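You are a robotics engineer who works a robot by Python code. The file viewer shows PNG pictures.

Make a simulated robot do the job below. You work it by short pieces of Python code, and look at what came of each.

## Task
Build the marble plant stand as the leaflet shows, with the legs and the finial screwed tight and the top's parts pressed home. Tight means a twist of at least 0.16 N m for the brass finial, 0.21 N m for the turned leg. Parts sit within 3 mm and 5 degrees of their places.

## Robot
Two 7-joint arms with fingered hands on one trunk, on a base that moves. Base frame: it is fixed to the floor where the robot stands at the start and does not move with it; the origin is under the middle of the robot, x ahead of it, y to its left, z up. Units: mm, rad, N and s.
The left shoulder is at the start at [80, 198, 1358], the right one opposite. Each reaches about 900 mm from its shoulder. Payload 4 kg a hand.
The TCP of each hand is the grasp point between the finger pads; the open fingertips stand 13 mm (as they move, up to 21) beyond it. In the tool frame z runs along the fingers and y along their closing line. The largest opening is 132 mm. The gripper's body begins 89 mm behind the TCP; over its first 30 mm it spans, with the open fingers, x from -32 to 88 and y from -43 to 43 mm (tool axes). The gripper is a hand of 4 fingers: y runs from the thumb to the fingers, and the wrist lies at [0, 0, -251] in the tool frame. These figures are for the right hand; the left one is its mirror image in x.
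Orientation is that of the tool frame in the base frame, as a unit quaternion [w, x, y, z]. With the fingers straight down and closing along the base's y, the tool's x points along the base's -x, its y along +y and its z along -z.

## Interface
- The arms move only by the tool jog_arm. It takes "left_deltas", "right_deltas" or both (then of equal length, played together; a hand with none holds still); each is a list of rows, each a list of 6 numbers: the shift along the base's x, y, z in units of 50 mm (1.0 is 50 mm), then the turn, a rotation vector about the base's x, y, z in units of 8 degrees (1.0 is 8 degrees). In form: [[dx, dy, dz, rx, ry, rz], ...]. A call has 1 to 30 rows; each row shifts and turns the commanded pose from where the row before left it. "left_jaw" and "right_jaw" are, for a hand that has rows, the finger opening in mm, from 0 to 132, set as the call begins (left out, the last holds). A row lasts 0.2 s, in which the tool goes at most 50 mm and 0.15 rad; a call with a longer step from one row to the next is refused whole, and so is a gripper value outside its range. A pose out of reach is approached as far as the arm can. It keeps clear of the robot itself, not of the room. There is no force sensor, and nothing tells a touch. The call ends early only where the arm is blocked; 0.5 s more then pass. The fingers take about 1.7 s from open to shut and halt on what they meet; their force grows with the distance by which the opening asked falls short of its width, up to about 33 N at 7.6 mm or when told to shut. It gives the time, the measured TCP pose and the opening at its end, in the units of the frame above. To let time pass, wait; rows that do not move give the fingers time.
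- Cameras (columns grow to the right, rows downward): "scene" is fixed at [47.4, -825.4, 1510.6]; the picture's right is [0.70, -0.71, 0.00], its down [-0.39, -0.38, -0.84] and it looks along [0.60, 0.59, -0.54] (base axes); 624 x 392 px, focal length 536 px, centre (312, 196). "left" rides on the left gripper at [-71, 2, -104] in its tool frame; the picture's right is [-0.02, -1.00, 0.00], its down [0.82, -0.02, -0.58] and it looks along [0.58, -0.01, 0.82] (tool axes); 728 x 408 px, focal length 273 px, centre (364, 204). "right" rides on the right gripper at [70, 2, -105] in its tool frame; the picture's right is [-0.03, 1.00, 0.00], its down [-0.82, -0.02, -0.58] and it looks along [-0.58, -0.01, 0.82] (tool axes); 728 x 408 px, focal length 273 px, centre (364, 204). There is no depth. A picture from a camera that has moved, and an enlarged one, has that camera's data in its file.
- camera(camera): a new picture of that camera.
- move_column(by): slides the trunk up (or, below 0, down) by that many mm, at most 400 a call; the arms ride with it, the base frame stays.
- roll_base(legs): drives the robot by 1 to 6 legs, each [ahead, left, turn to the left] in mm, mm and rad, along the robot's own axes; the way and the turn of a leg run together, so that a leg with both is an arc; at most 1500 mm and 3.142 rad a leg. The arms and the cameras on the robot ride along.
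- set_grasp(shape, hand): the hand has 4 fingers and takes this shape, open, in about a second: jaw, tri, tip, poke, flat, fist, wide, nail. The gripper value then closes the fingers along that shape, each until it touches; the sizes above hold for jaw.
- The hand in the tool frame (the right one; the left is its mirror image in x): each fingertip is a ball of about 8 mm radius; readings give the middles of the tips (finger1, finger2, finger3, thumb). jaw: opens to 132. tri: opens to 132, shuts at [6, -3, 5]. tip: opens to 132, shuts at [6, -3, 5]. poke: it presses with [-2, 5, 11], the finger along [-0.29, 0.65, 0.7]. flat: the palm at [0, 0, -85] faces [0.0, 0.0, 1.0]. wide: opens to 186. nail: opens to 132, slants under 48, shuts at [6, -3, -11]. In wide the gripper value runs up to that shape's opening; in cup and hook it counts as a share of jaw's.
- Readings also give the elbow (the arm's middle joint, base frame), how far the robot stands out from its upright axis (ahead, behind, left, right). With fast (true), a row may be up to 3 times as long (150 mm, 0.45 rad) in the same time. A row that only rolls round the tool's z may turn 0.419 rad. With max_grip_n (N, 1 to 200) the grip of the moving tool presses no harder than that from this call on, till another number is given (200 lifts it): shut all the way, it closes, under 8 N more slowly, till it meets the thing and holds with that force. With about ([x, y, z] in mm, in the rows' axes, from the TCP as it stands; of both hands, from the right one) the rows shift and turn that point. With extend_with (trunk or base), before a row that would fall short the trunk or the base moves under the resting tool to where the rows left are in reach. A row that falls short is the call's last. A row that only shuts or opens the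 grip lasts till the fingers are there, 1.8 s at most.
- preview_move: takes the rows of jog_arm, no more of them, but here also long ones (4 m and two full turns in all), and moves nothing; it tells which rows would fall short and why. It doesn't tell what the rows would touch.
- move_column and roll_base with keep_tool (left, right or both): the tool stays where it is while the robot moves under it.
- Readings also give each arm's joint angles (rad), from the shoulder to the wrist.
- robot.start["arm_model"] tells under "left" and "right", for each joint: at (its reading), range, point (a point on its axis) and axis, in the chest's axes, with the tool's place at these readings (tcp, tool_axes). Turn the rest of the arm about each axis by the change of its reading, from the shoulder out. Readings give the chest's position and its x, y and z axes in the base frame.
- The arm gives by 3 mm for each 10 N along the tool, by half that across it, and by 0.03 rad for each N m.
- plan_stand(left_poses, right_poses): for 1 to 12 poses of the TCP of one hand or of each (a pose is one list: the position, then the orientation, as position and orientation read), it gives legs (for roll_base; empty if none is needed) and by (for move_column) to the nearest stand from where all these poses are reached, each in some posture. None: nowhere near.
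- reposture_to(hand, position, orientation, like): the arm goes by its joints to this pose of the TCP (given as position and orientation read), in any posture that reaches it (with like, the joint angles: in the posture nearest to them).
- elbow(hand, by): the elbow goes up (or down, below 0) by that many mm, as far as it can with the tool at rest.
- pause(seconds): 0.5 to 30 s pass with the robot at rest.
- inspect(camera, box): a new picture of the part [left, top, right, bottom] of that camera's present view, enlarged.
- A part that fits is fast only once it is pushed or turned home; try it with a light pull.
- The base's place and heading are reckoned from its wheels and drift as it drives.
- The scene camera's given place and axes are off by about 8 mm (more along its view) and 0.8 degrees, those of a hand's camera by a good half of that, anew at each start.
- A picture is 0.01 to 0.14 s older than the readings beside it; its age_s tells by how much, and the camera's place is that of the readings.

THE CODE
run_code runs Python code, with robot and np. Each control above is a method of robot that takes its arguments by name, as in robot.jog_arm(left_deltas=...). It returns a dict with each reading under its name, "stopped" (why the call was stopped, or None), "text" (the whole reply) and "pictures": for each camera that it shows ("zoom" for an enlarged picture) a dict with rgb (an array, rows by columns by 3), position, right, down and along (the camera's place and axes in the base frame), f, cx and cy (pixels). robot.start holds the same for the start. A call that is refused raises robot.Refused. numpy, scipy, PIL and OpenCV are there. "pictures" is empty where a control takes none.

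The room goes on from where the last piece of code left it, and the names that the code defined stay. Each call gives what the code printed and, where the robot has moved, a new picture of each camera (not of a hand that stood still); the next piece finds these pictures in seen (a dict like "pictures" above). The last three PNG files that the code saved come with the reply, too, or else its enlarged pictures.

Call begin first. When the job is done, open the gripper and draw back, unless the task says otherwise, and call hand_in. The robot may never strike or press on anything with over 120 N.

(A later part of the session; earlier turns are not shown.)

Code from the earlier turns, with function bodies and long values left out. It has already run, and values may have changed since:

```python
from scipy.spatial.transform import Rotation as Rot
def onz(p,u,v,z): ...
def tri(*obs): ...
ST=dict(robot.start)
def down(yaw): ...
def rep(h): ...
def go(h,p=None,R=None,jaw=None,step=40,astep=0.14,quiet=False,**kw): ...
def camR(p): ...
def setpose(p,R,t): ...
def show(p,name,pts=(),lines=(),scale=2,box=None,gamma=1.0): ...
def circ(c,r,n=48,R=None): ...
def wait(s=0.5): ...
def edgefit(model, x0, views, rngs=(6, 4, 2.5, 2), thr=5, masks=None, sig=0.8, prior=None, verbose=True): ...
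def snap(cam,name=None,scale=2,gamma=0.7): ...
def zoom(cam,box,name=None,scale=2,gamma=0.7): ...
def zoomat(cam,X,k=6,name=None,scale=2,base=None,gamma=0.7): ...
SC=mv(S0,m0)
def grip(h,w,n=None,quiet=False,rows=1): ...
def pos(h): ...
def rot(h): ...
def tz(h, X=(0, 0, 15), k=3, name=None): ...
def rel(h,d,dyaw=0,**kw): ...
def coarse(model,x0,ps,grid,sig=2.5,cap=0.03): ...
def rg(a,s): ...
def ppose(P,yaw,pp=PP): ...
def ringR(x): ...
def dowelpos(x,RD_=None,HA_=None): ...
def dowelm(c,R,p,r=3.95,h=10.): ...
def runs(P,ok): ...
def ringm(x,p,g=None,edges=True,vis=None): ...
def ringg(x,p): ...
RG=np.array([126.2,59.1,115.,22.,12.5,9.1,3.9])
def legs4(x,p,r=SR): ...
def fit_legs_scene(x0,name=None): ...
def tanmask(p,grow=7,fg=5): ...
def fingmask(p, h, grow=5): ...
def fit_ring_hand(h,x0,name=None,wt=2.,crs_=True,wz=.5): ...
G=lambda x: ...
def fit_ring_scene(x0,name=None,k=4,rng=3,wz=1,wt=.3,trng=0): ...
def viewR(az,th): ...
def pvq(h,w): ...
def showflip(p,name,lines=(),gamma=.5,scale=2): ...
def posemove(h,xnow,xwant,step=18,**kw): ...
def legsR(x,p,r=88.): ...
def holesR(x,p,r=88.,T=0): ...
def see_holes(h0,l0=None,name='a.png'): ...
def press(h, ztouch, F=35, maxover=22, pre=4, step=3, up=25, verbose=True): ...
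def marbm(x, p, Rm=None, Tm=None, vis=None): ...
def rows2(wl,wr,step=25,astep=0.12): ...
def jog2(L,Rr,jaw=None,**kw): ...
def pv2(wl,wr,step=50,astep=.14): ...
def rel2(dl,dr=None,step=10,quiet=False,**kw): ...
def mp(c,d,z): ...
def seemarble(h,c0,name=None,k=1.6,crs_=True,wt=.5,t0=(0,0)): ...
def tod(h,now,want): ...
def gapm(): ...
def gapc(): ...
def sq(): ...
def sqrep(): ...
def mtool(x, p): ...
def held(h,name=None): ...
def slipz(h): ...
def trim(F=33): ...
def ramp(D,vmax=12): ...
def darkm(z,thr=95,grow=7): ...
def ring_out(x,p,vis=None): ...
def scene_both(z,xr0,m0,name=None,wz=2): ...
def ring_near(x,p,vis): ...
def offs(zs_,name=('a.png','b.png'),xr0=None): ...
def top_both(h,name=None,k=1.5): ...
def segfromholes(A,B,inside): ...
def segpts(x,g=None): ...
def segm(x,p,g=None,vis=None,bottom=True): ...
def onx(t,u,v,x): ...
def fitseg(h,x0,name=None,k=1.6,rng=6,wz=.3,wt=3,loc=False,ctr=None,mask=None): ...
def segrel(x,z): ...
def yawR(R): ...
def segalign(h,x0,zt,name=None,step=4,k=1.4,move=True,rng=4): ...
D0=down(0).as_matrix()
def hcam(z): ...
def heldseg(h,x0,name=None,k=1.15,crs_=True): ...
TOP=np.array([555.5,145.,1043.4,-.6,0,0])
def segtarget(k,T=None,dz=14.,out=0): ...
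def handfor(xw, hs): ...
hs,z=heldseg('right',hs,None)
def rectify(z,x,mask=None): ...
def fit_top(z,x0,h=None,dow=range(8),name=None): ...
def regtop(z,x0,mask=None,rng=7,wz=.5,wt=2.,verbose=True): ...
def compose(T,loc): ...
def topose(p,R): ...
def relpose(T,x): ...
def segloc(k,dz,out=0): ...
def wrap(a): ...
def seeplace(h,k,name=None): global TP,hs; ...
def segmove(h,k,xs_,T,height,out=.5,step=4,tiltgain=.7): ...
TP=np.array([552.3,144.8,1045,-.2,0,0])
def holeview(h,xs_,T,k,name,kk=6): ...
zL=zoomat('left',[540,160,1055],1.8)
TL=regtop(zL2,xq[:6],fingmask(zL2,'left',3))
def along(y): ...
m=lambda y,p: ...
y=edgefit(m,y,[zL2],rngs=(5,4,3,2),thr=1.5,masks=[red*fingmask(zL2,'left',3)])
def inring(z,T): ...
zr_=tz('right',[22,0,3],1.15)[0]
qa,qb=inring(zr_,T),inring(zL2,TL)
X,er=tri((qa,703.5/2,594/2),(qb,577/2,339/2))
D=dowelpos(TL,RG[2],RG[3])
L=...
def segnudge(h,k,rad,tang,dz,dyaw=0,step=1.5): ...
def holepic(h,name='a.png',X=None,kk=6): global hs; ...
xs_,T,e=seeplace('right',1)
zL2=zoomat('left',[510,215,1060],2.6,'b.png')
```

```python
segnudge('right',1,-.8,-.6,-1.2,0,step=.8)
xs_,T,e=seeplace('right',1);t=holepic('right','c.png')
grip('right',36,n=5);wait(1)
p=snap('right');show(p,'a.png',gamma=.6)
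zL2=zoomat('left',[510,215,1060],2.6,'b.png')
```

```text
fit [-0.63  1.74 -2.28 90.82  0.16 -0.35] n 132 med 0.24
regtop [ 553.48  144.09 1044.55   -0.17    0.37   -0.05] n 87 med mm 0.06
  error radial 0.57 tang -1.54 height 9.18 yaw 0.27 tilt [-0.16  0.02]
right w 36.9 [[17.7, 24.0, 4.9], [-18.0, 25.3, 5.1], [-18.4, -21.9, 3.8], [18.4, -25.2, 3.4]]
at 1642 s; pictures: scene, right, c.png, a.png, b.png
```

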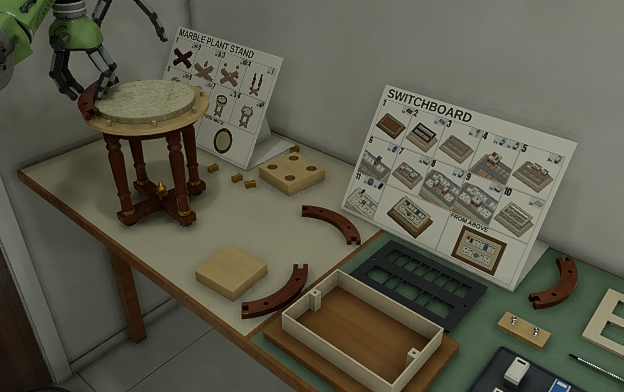

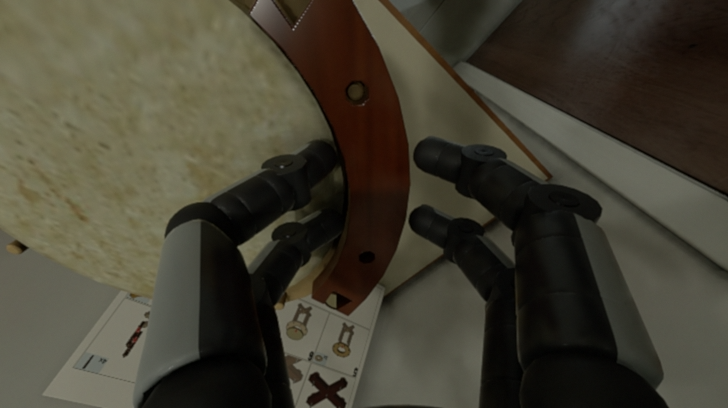

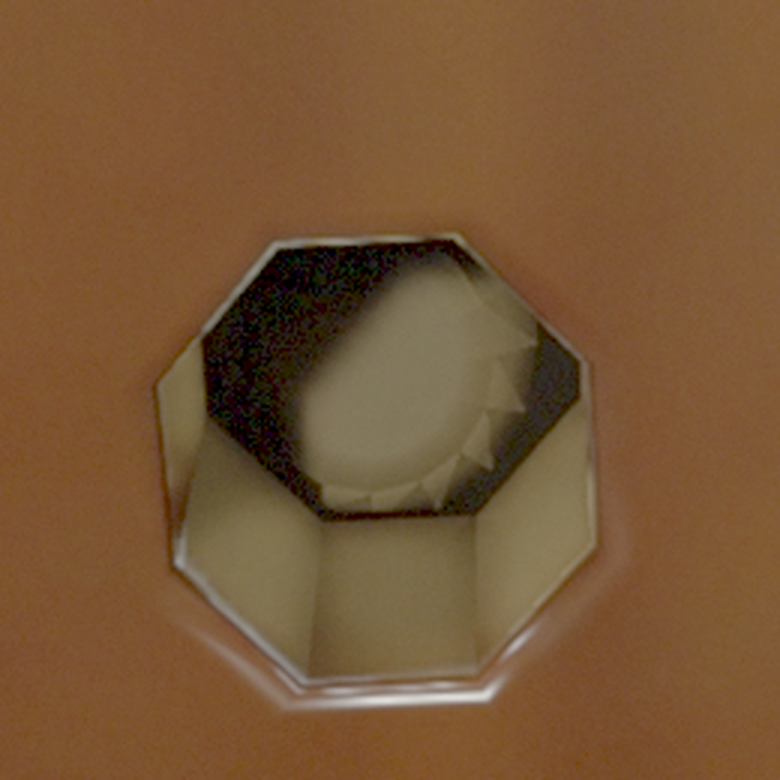

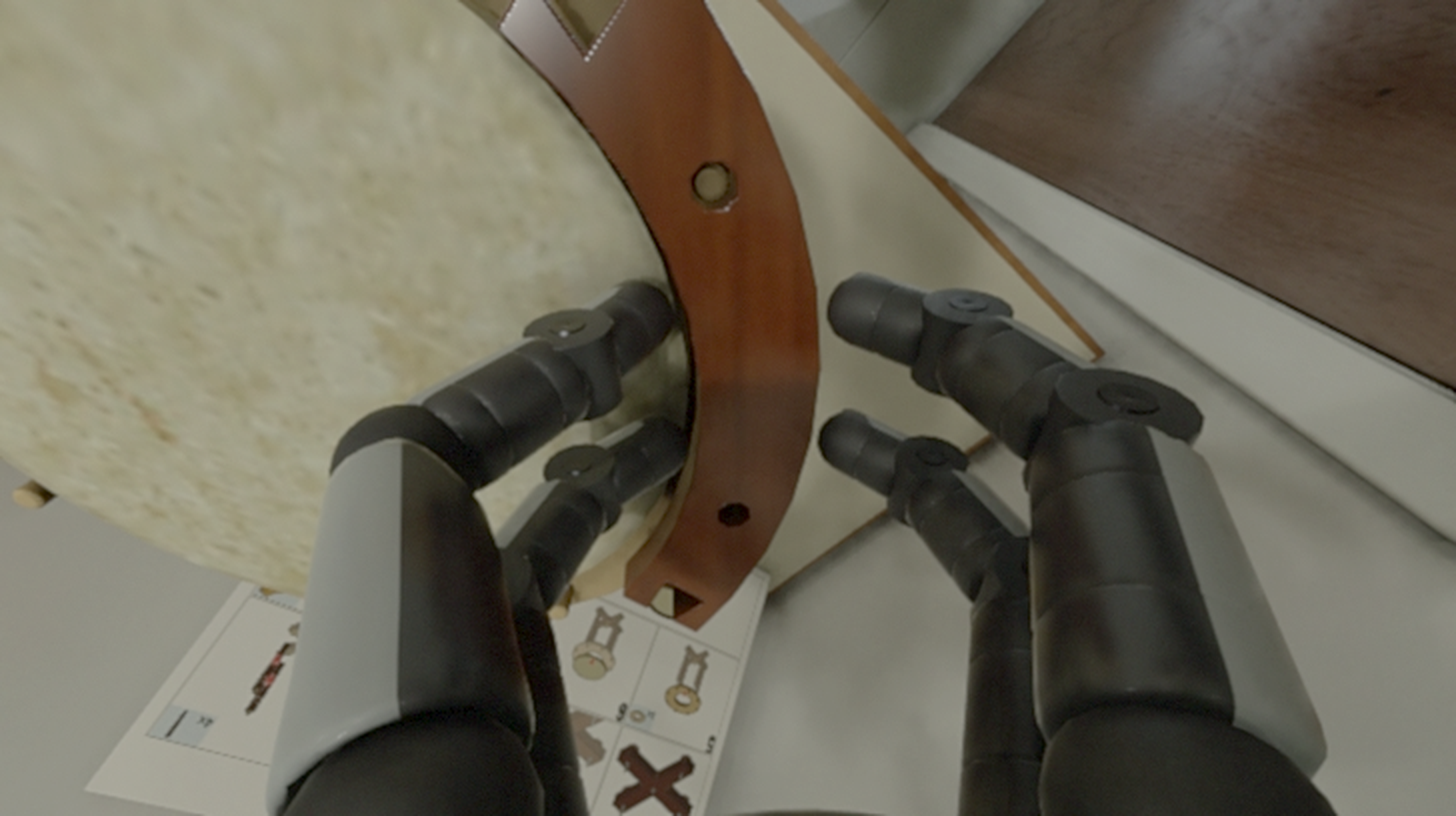

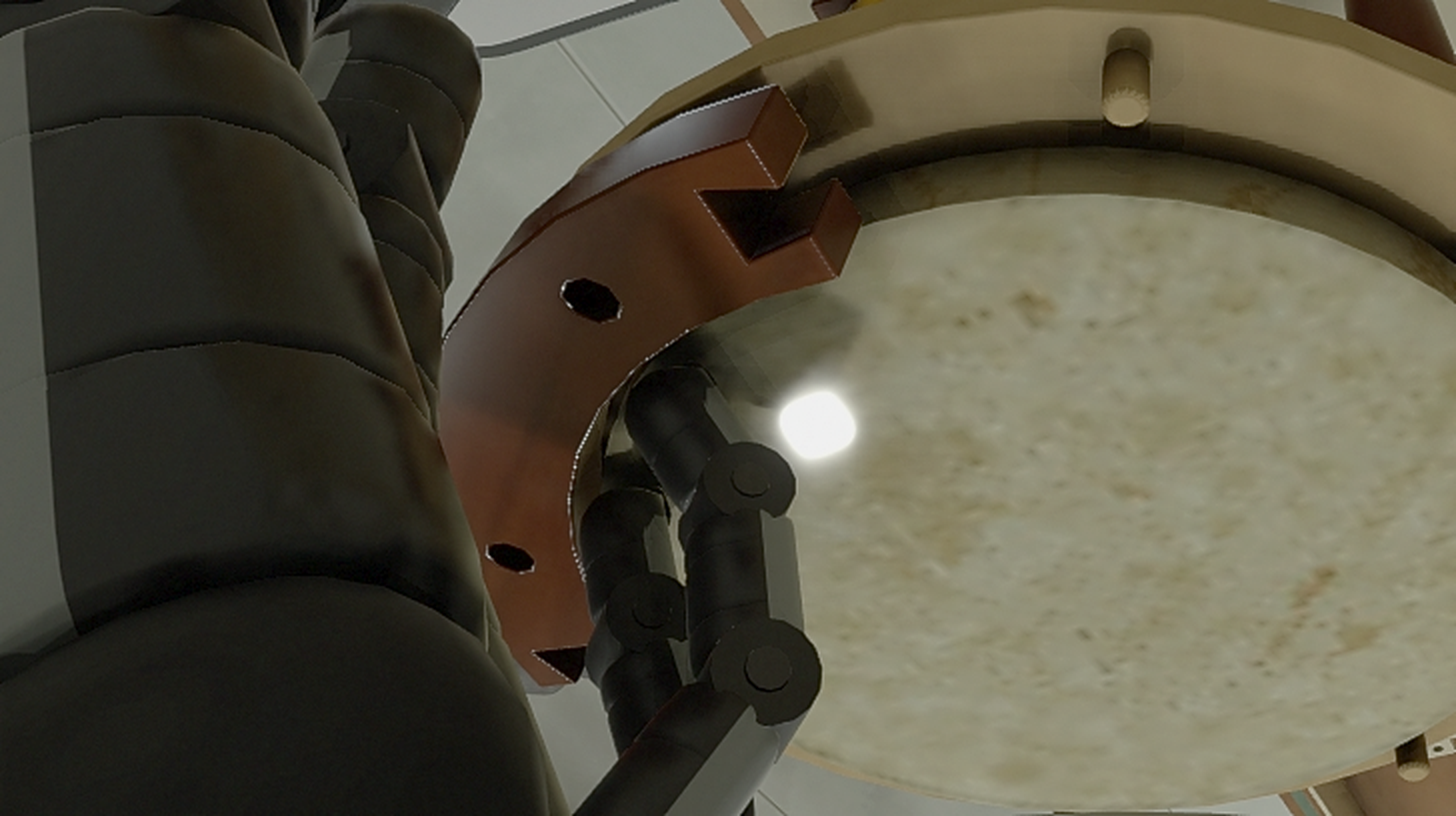

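```python
rel('right',[0,0,4],step=1.5,quiet=True);rel('right',[0,0,18],step=6);wait(.6)
def segpose_on(h,k,e0,name=None,kk=1.3):
    p=snap(h);T=regtop(p,TP,fingmask(p,h,3));x0=compose(T,compose(segloc(k,14),e0))
    z=zoomat(h,x0[:3]+rot(h).apply([10,0,0]),kk);mk=fingmask(z,h,3);m=lambda x,p:segm(x,p,vis=x0)
    def f(y): return compose(T,compose(segloc(k,14),y))
    y=coarse(lambda y,p:m(f(y),p),e0,[z],{2:rg(4,1),4:rg(5,1),5:rg(6,2),1:rg(2,2)},sig=1.5)
    y=edgefit(lambda y,p:m(f(y),p),y,[z],rngs=(5,3,2,2),thr=1.5,masks=[mk])
    if name: show(z,name,lines=m(f(y),z),gamma=.5)
    return y
y=segpose_on('right',1,np.array([0,-1,5,0,-4,0.]),'a.png')
zL2=zoomat('left',[510,215,1060],2.6,'b.png')
zs=zoomat('scene',[480,220,1055],6,'c.png',base=SC)
```

```text
right pos [ 475.64  227.29 1092.2 ] err [0.91 0.22 0.6 ] rerr [0.03 0.07 0.07] w 34.9 q [-0.66 -0.11  1.41  0.68  2.07  2.61  0.39]
regtop [ 553.18  147.39 1044.62   -0.15    0.4    -0.02] n 104 med mm 0.05
fit [ 1.18 -1.29  3.9   0.69 -4.79  5.71] n 145 med 0.27
at 1644 s; pictures: scene, right, a.png, b.png, c.png
```

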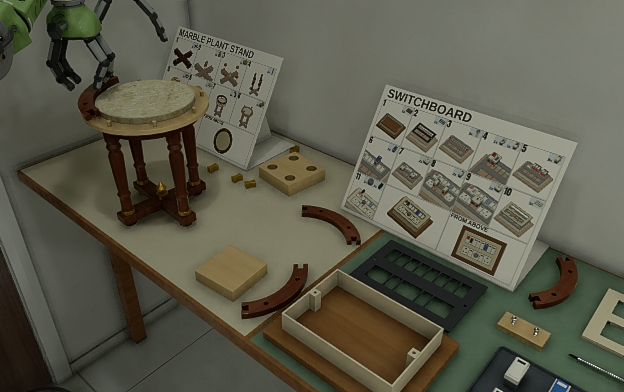

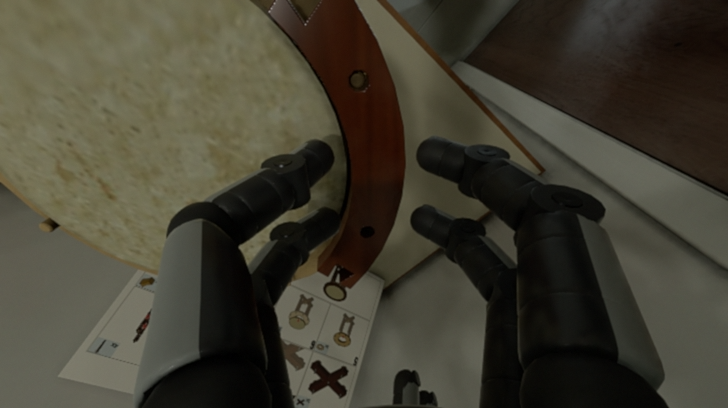

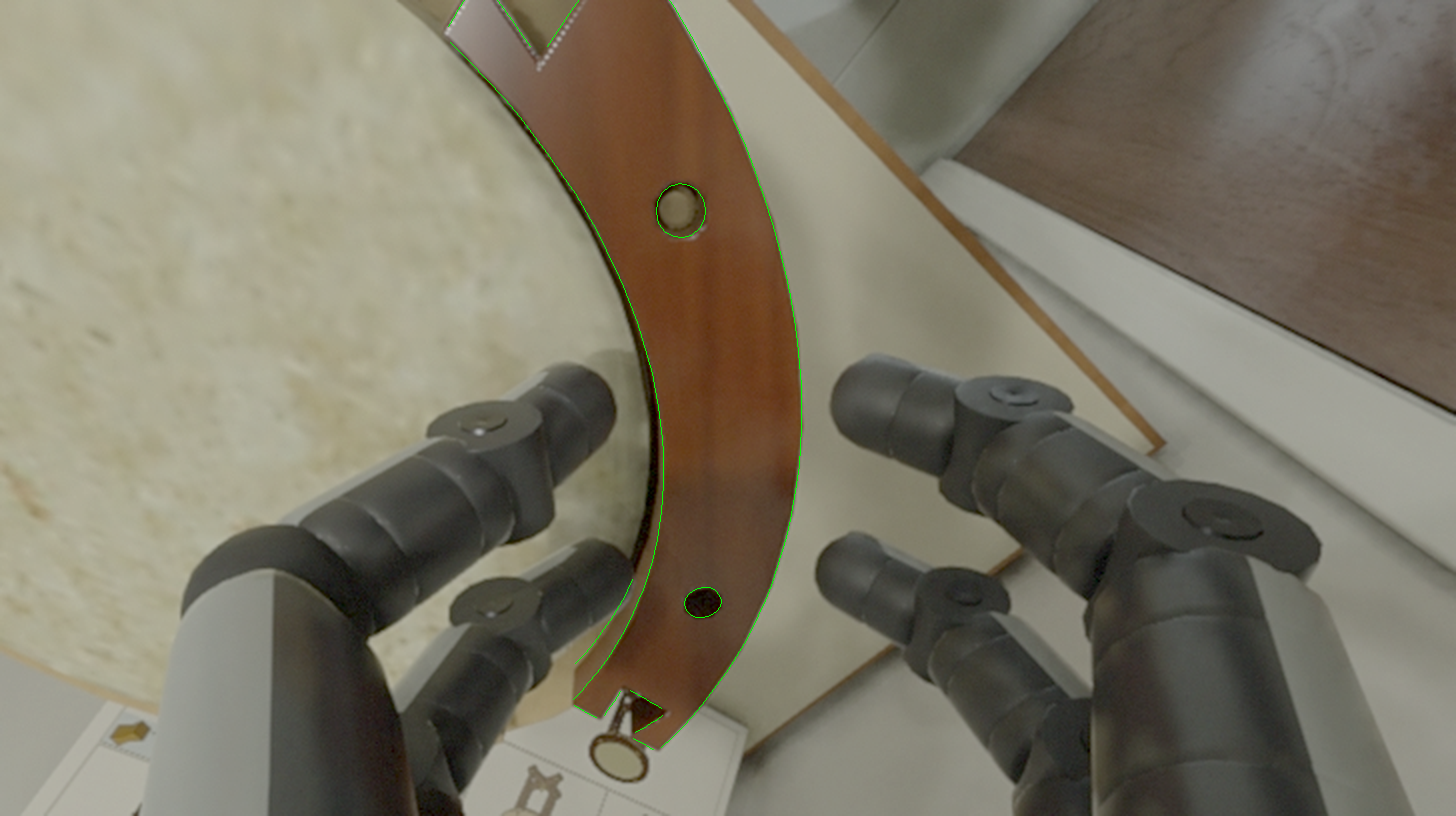

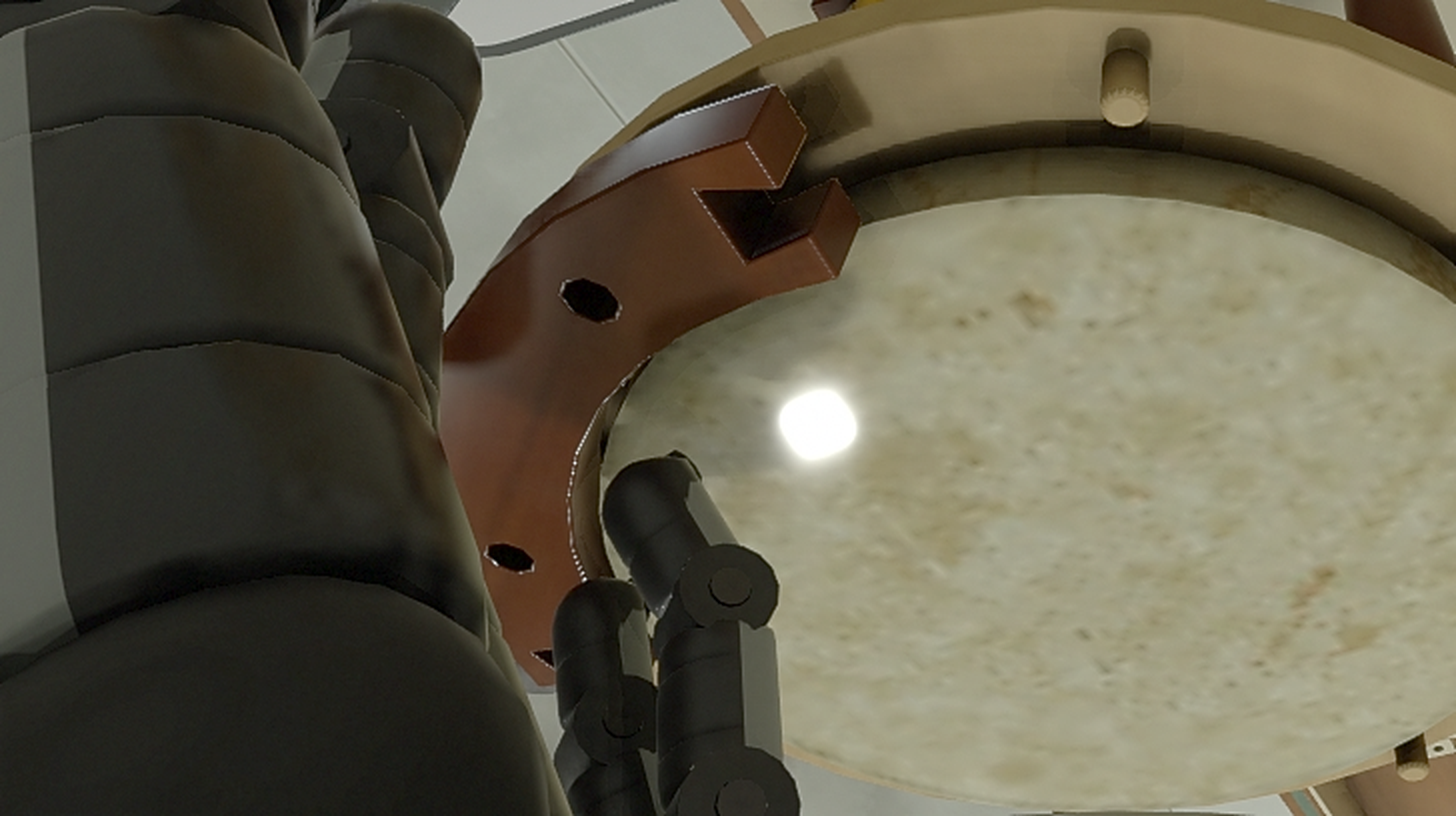

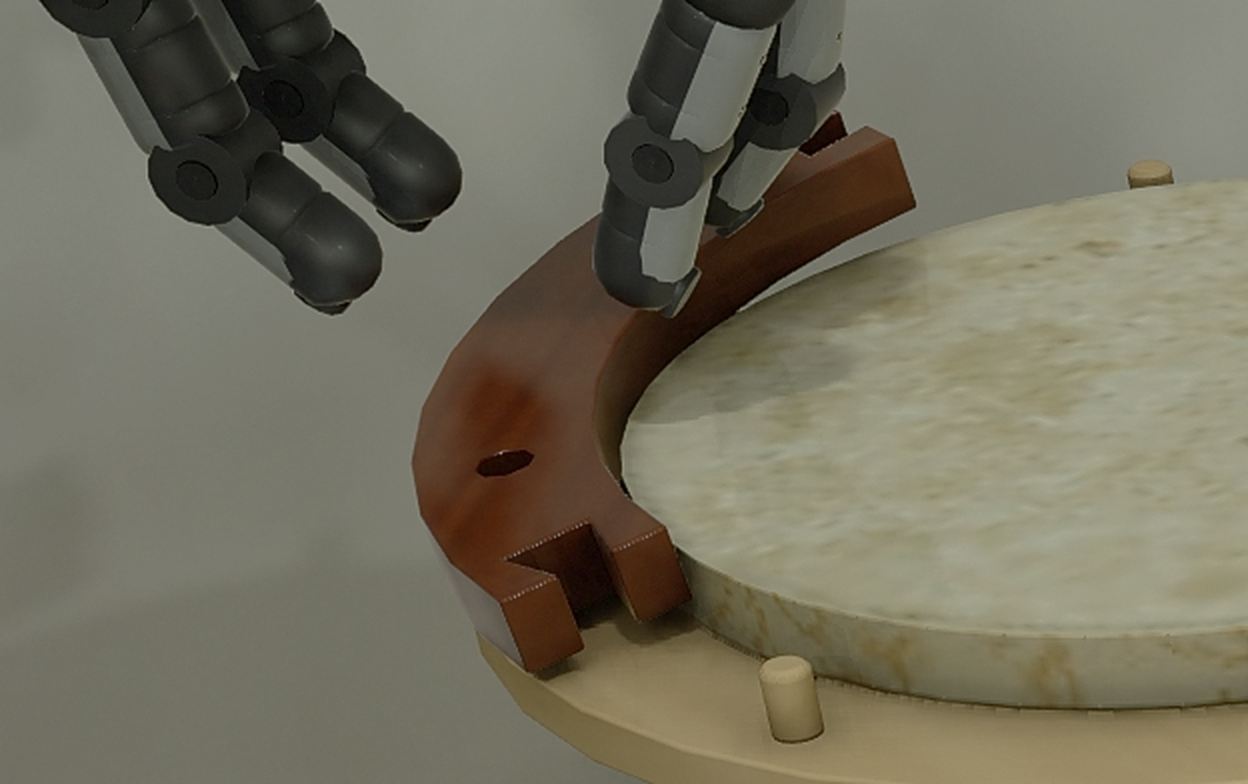

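```python
zz=zoomat('left',[530,250,1062],6,None);showflip(zz,'a.png',gamma=.45)
zz=zoomat('right',[520,245,1062],5,None);showflip(zz,'b.png',gamma=.45)
zs=zoomat('scene',[530,245,1062],12,'c.png',base=SC)
```

```text
at 1644 s; pictures: a.png, b.png, c.png
```

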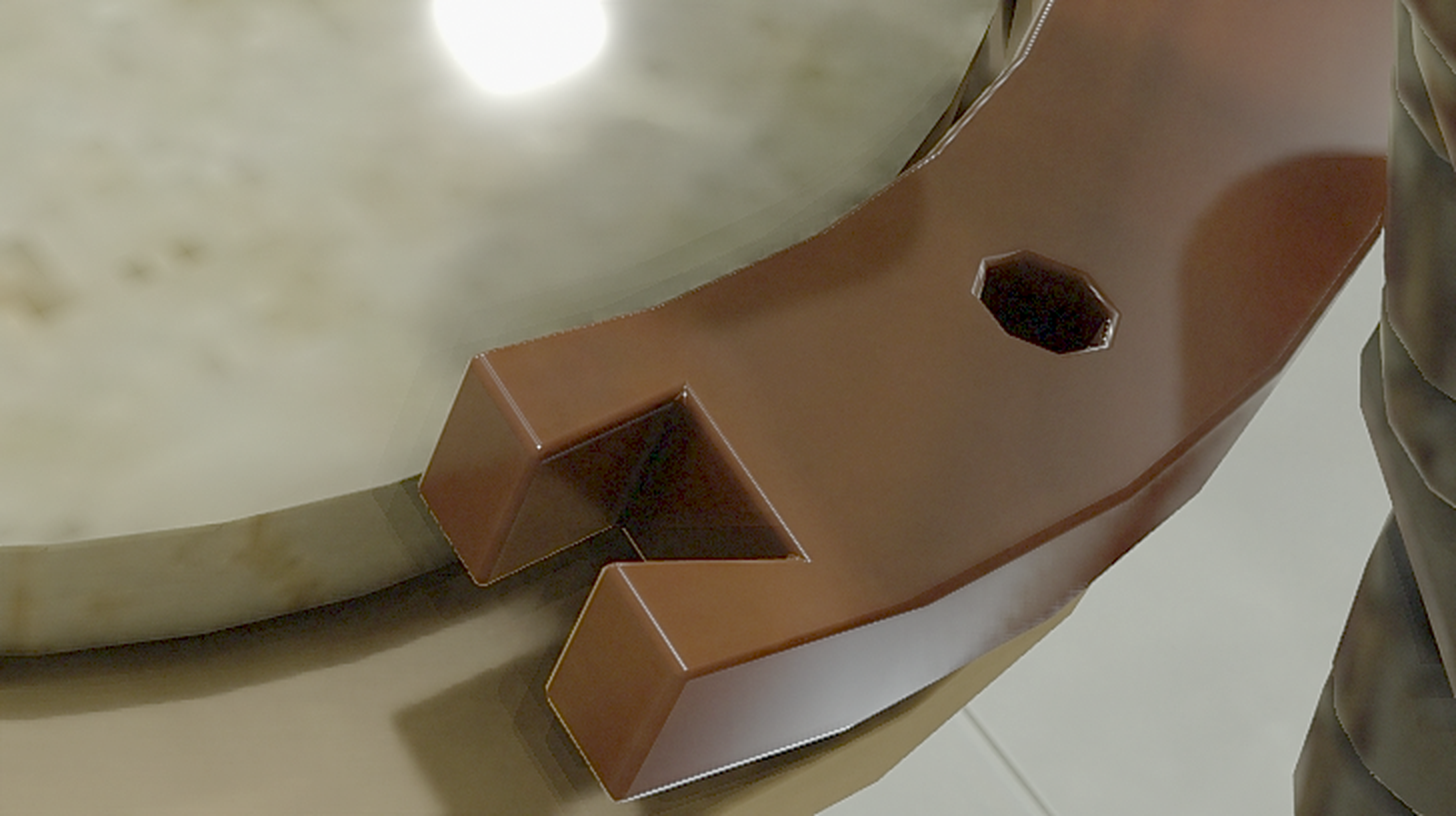

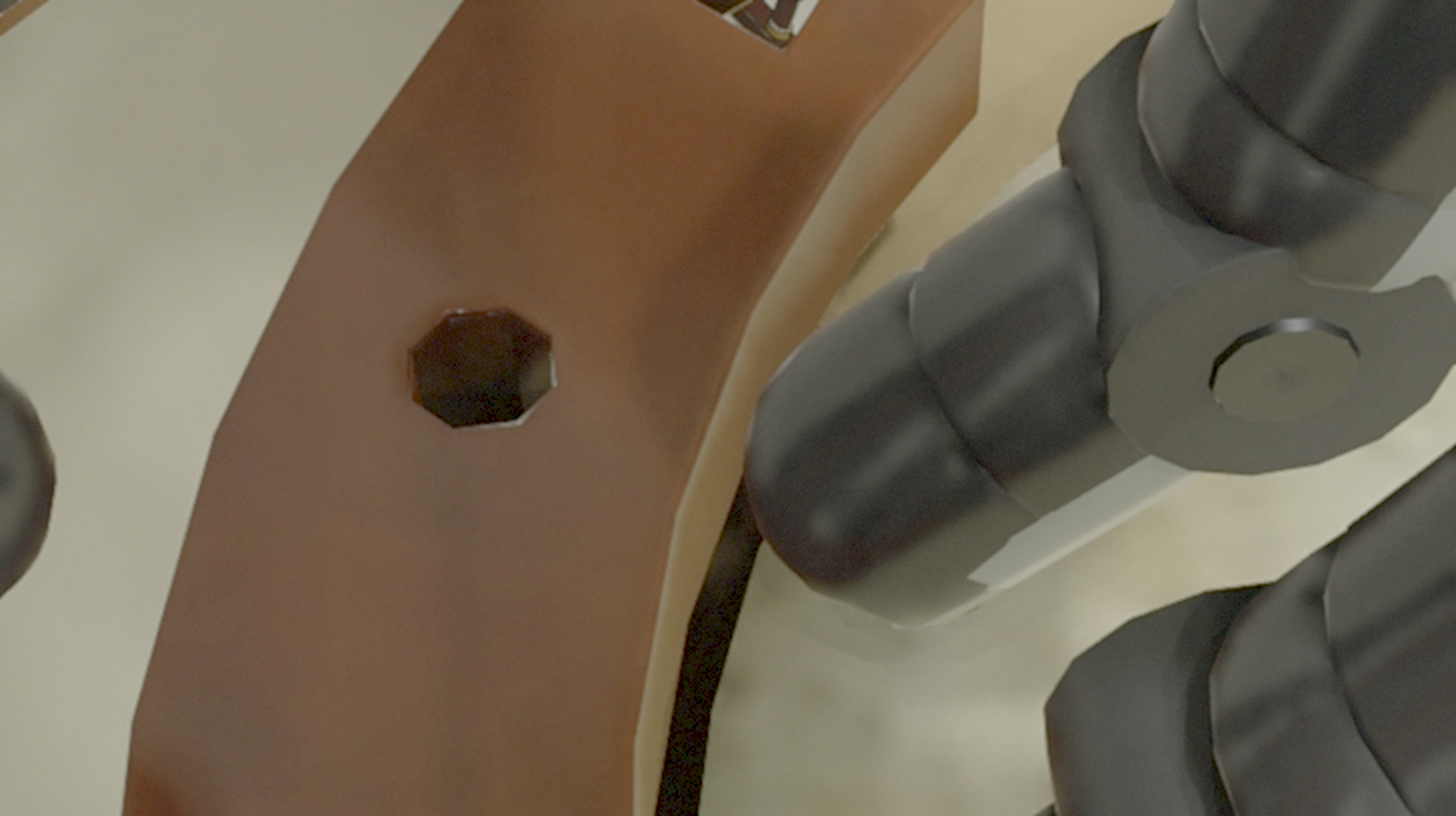

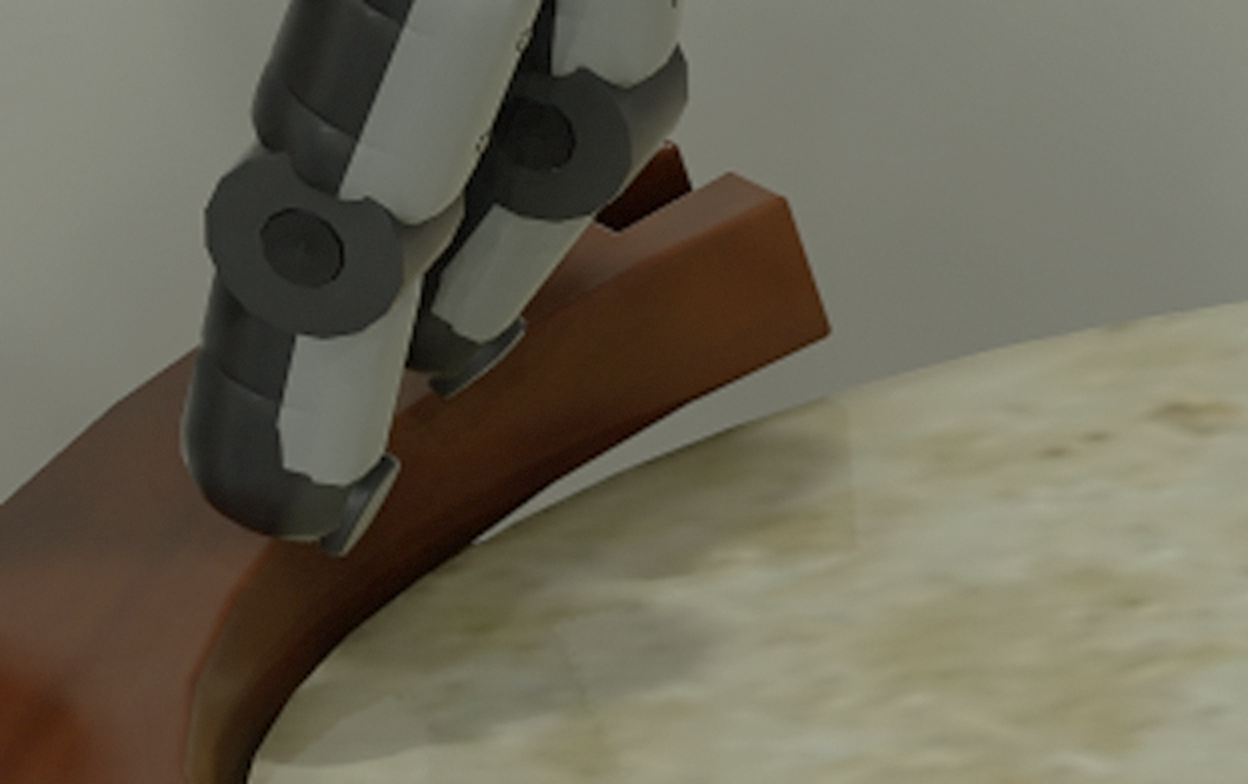

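```python
go('left',[700,370,1130],down(68),jaw=60,step=25)
rel('right',[0,0,8],quiet=True);segnudge('right',1,0,-100,0,step=20)
Hf=np.array([552.5,145.5,1060])+115*np.array([np.cos(np.radians(112.4)),np.sin(np.radians(112.4)),0])
z=zoomat('right',Hf,6);show(z,'a.png',gamma=.4)
print(z['position']-Hf)
```

```text
left pos [ 701.97  371.76 1129.6 ] err [ 1.97  1.76 -0.4 ] rerr [ 0.06 -0.09  0.17] w 60.1 q [ 0.04  0.68  0.92  0.24  2.29  2.31 -1.27]
!! None ['right hand out of reach, approached as far as the arm can: row 5 (row 5: the arm would meet the other arm; short by 19.0 mm and 0.0 rad)']
Traceback (most recent call last):
  File "code36", line 3, in rel
    return go(h,CMD[h][0]+np.array(d,float),Rot.from_euler('z',dyaw,degrees=True)*CMD[h][1],**kw)
  File "code6", line 38, in go
    r=jog(h,mkrows(CMD[h][0],CMD[h][1],p,R,step,astep),jaw,**kw)
  File "code32", line 33, in jog
    if chk(r,[h])['bad']: break
       ~~~^^^^^^^
  File "code144", line 8, in chk
    raise Short()
Short
at 1649 s; pictures: scene, right, left
```

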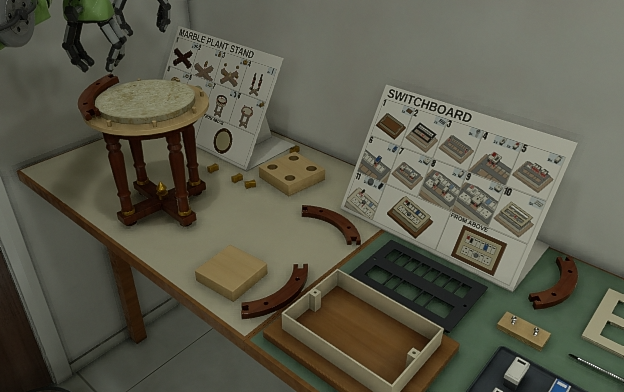

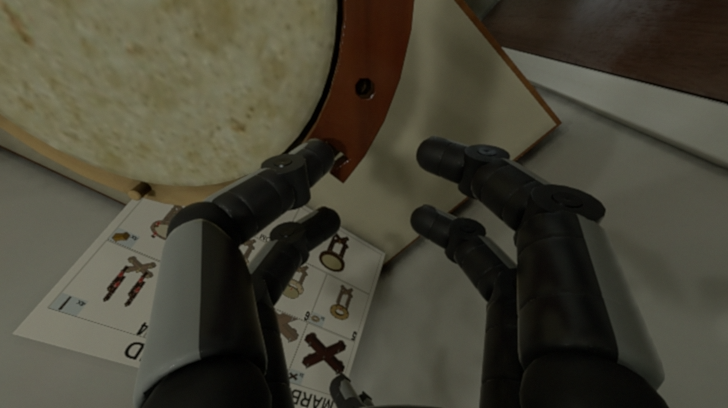

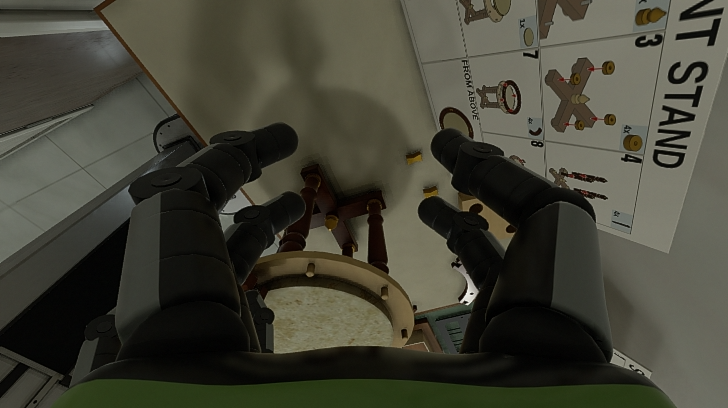

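```python
rep('right')
z=zoom('right',[365-60,88-34,365+60,88+34]);show(z,'a.png',gamma=.35)
print(z['position'])
```

```text
right pos [ 536.11  283.05 1100.7 ] err [0. 0. 0.] rerr [0. 0. 0.] w 34.9 q [-0.68  0.35  1.07  0.5   2.17  2.49  0.5 ]
[ 486.56  232.   1206.52]
at 1649 s; pictures: a.png
```

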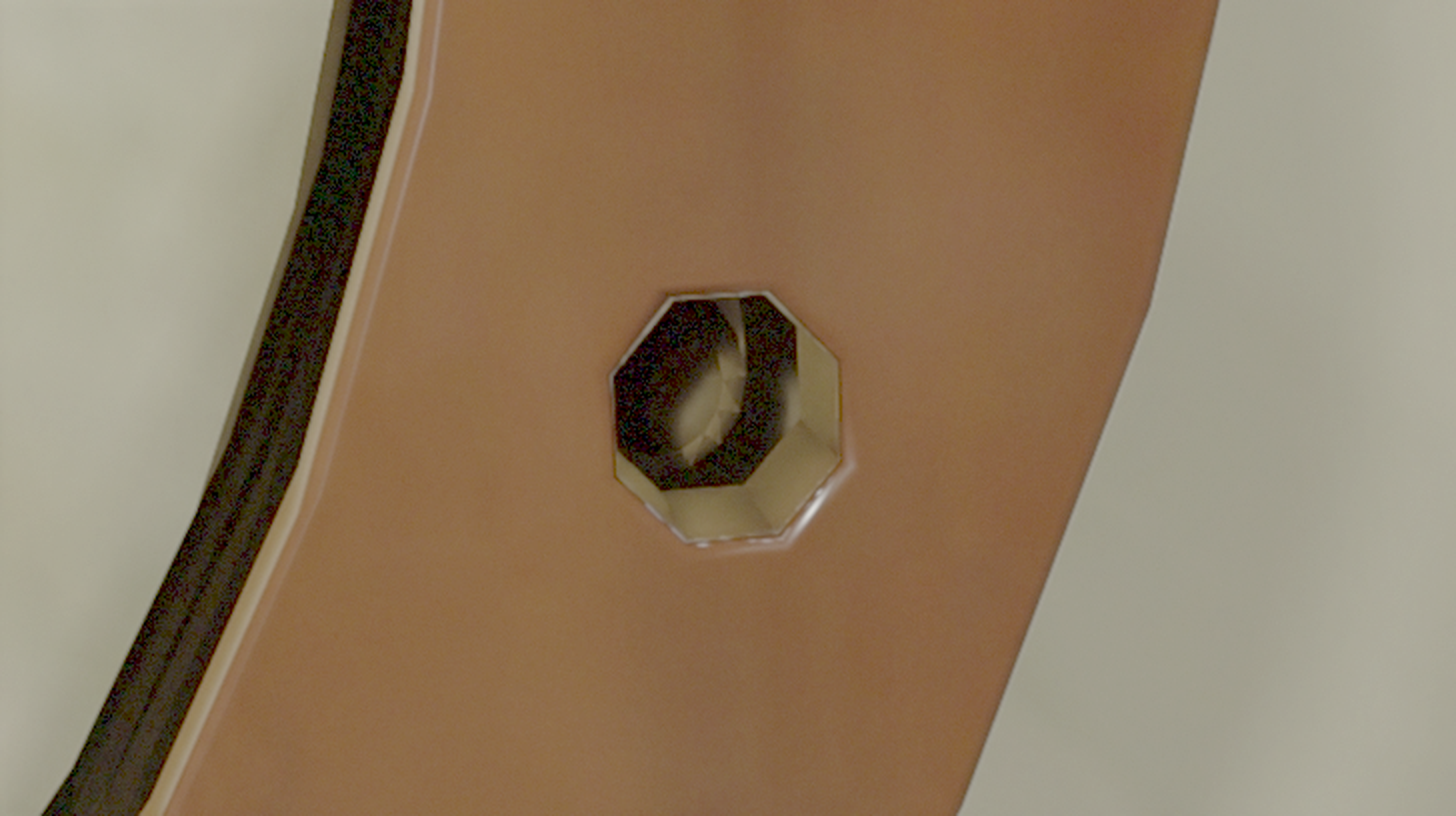

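```python
CR=np.array([554.5,146.4,1043.4])
def uv_(ph): a=np.radians(ph);return np.array([np.cos(a),np.sin(a),0]),np.array([-np.sin(a),np.cos(a),0])
u,v=uv_(110)
Rt=Rot.from_rotvec(np.radians(5)*v)*down(20);print(Rt.apply([0,38,5]),Rt.apply([0,-38,5]))
tipw=lambda R_,z_:CR+R_*u+[0,0,z_]-Rt.apply([0,38,5])
go('right',tipw(147,50),Rt,jaw=60,step=15);wait(.7)
go('right',tipw(147,23.2),step=5);wait(.5)
print(pos('right')+rot('right').apply([0,38,5])-CR)
p=snap('right');show(p,'a.png',gamma=.5)
zs=zoomat('scene',[490,230,1062],6,'c.png',base=SC)
```

```text
[-12.8   35.16  -8.29] [ 13.1  -35.98  -1.67]
right pos [ 514.81  249.72 1100.3 ] err [-2.21  0.35 -1.39] rerr [-0.2  -0.22 -0.04] w 59.1 q [-0.7   0.19  1.2   0.58  1.95  2.64  0.78]
right pos [ 516.7   250.54 1074.3 ] err [-0.32  1.16 -0.59] rerr [-0.2  -0.21  0.07] w 59.1 q [-0.7   0.18  1.1   0.65  2.    2.57  0.83]
[-50.9  139.15  22.44]
at 1653 s; pictures: scene, right, a.png, c.png
```

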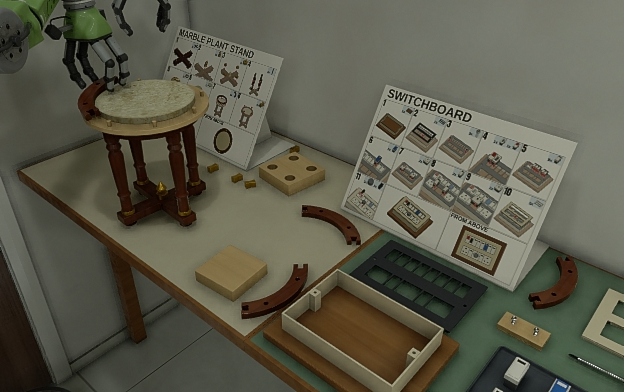

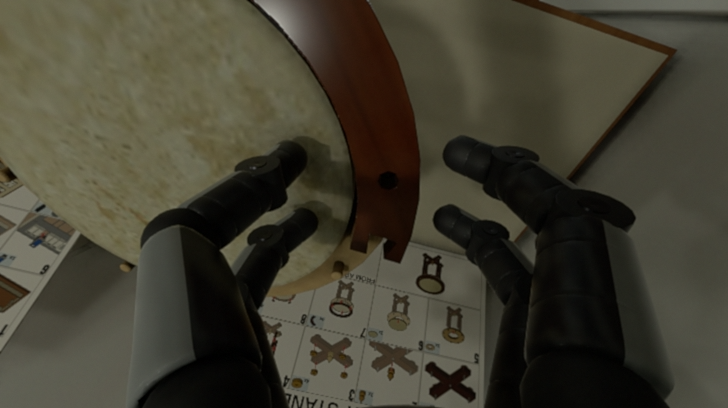

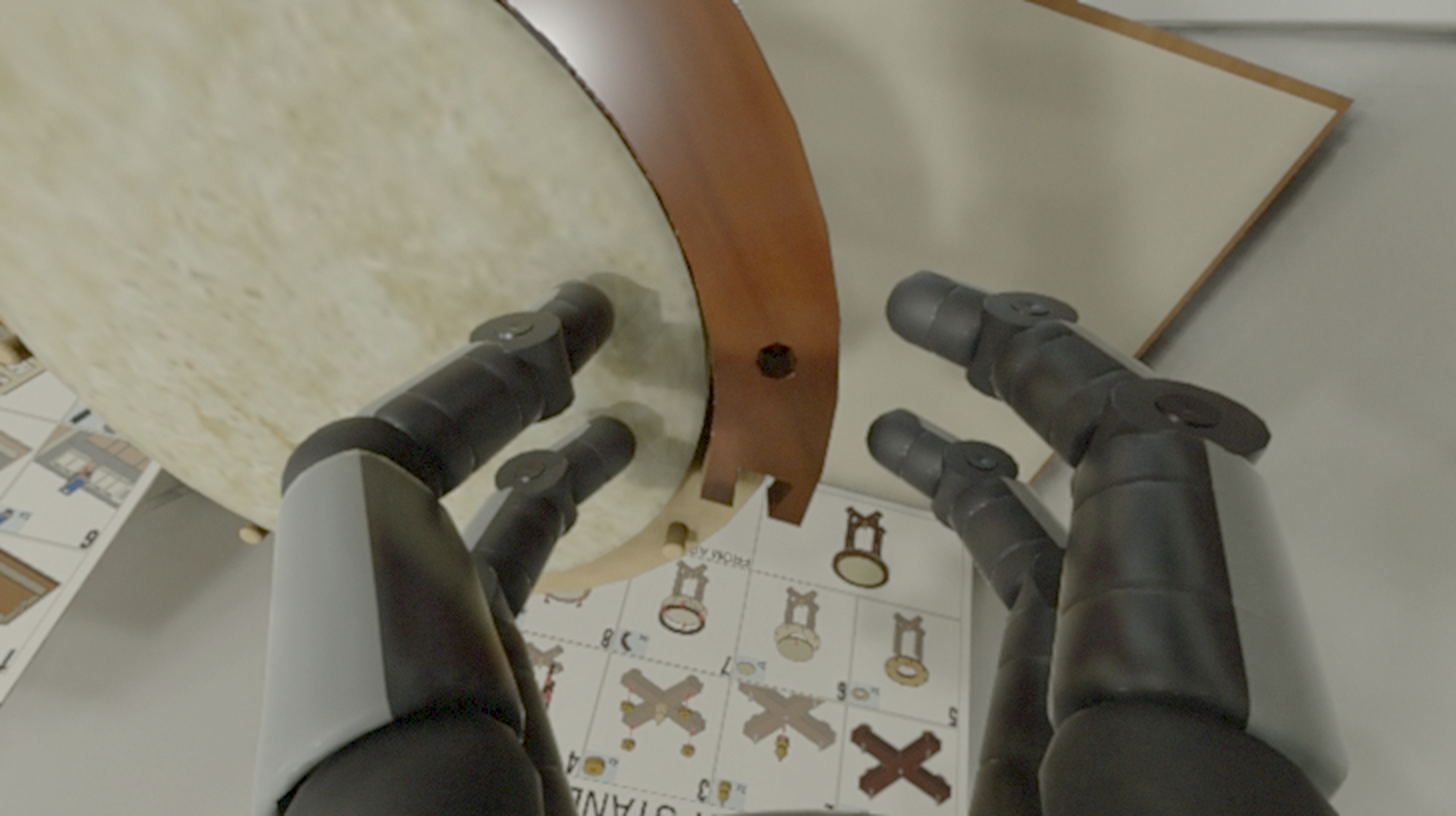

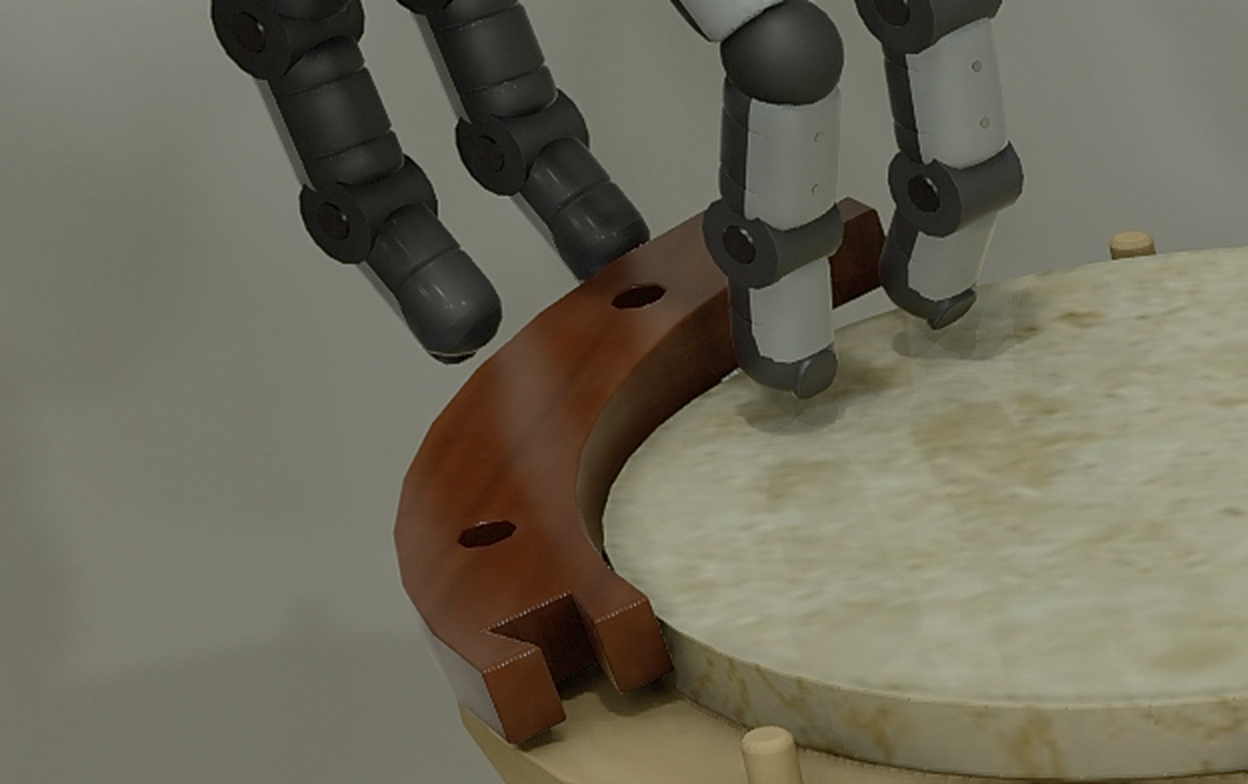

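```python
rel('right',-7*u,step=2,quiet=True);rel('right',-4*u,step=.7);wait(.6)
p=snap('right');show(p,'a.png',gamma=.5)
zs=zoomat('scene',[490,230,1062],6,'c.png',base=SC)
```

```text
right pos [ 519.67  239.25 1073.  ] err [-1.11  0.22 -1.89] rerr [-0.2  -0.21  0.07] w 59.0 q [-0.68  0.16  1.12  0.66  2.    2.58  0.81]
at 1656 s; pictures: scene, right, a.png, c.png
```

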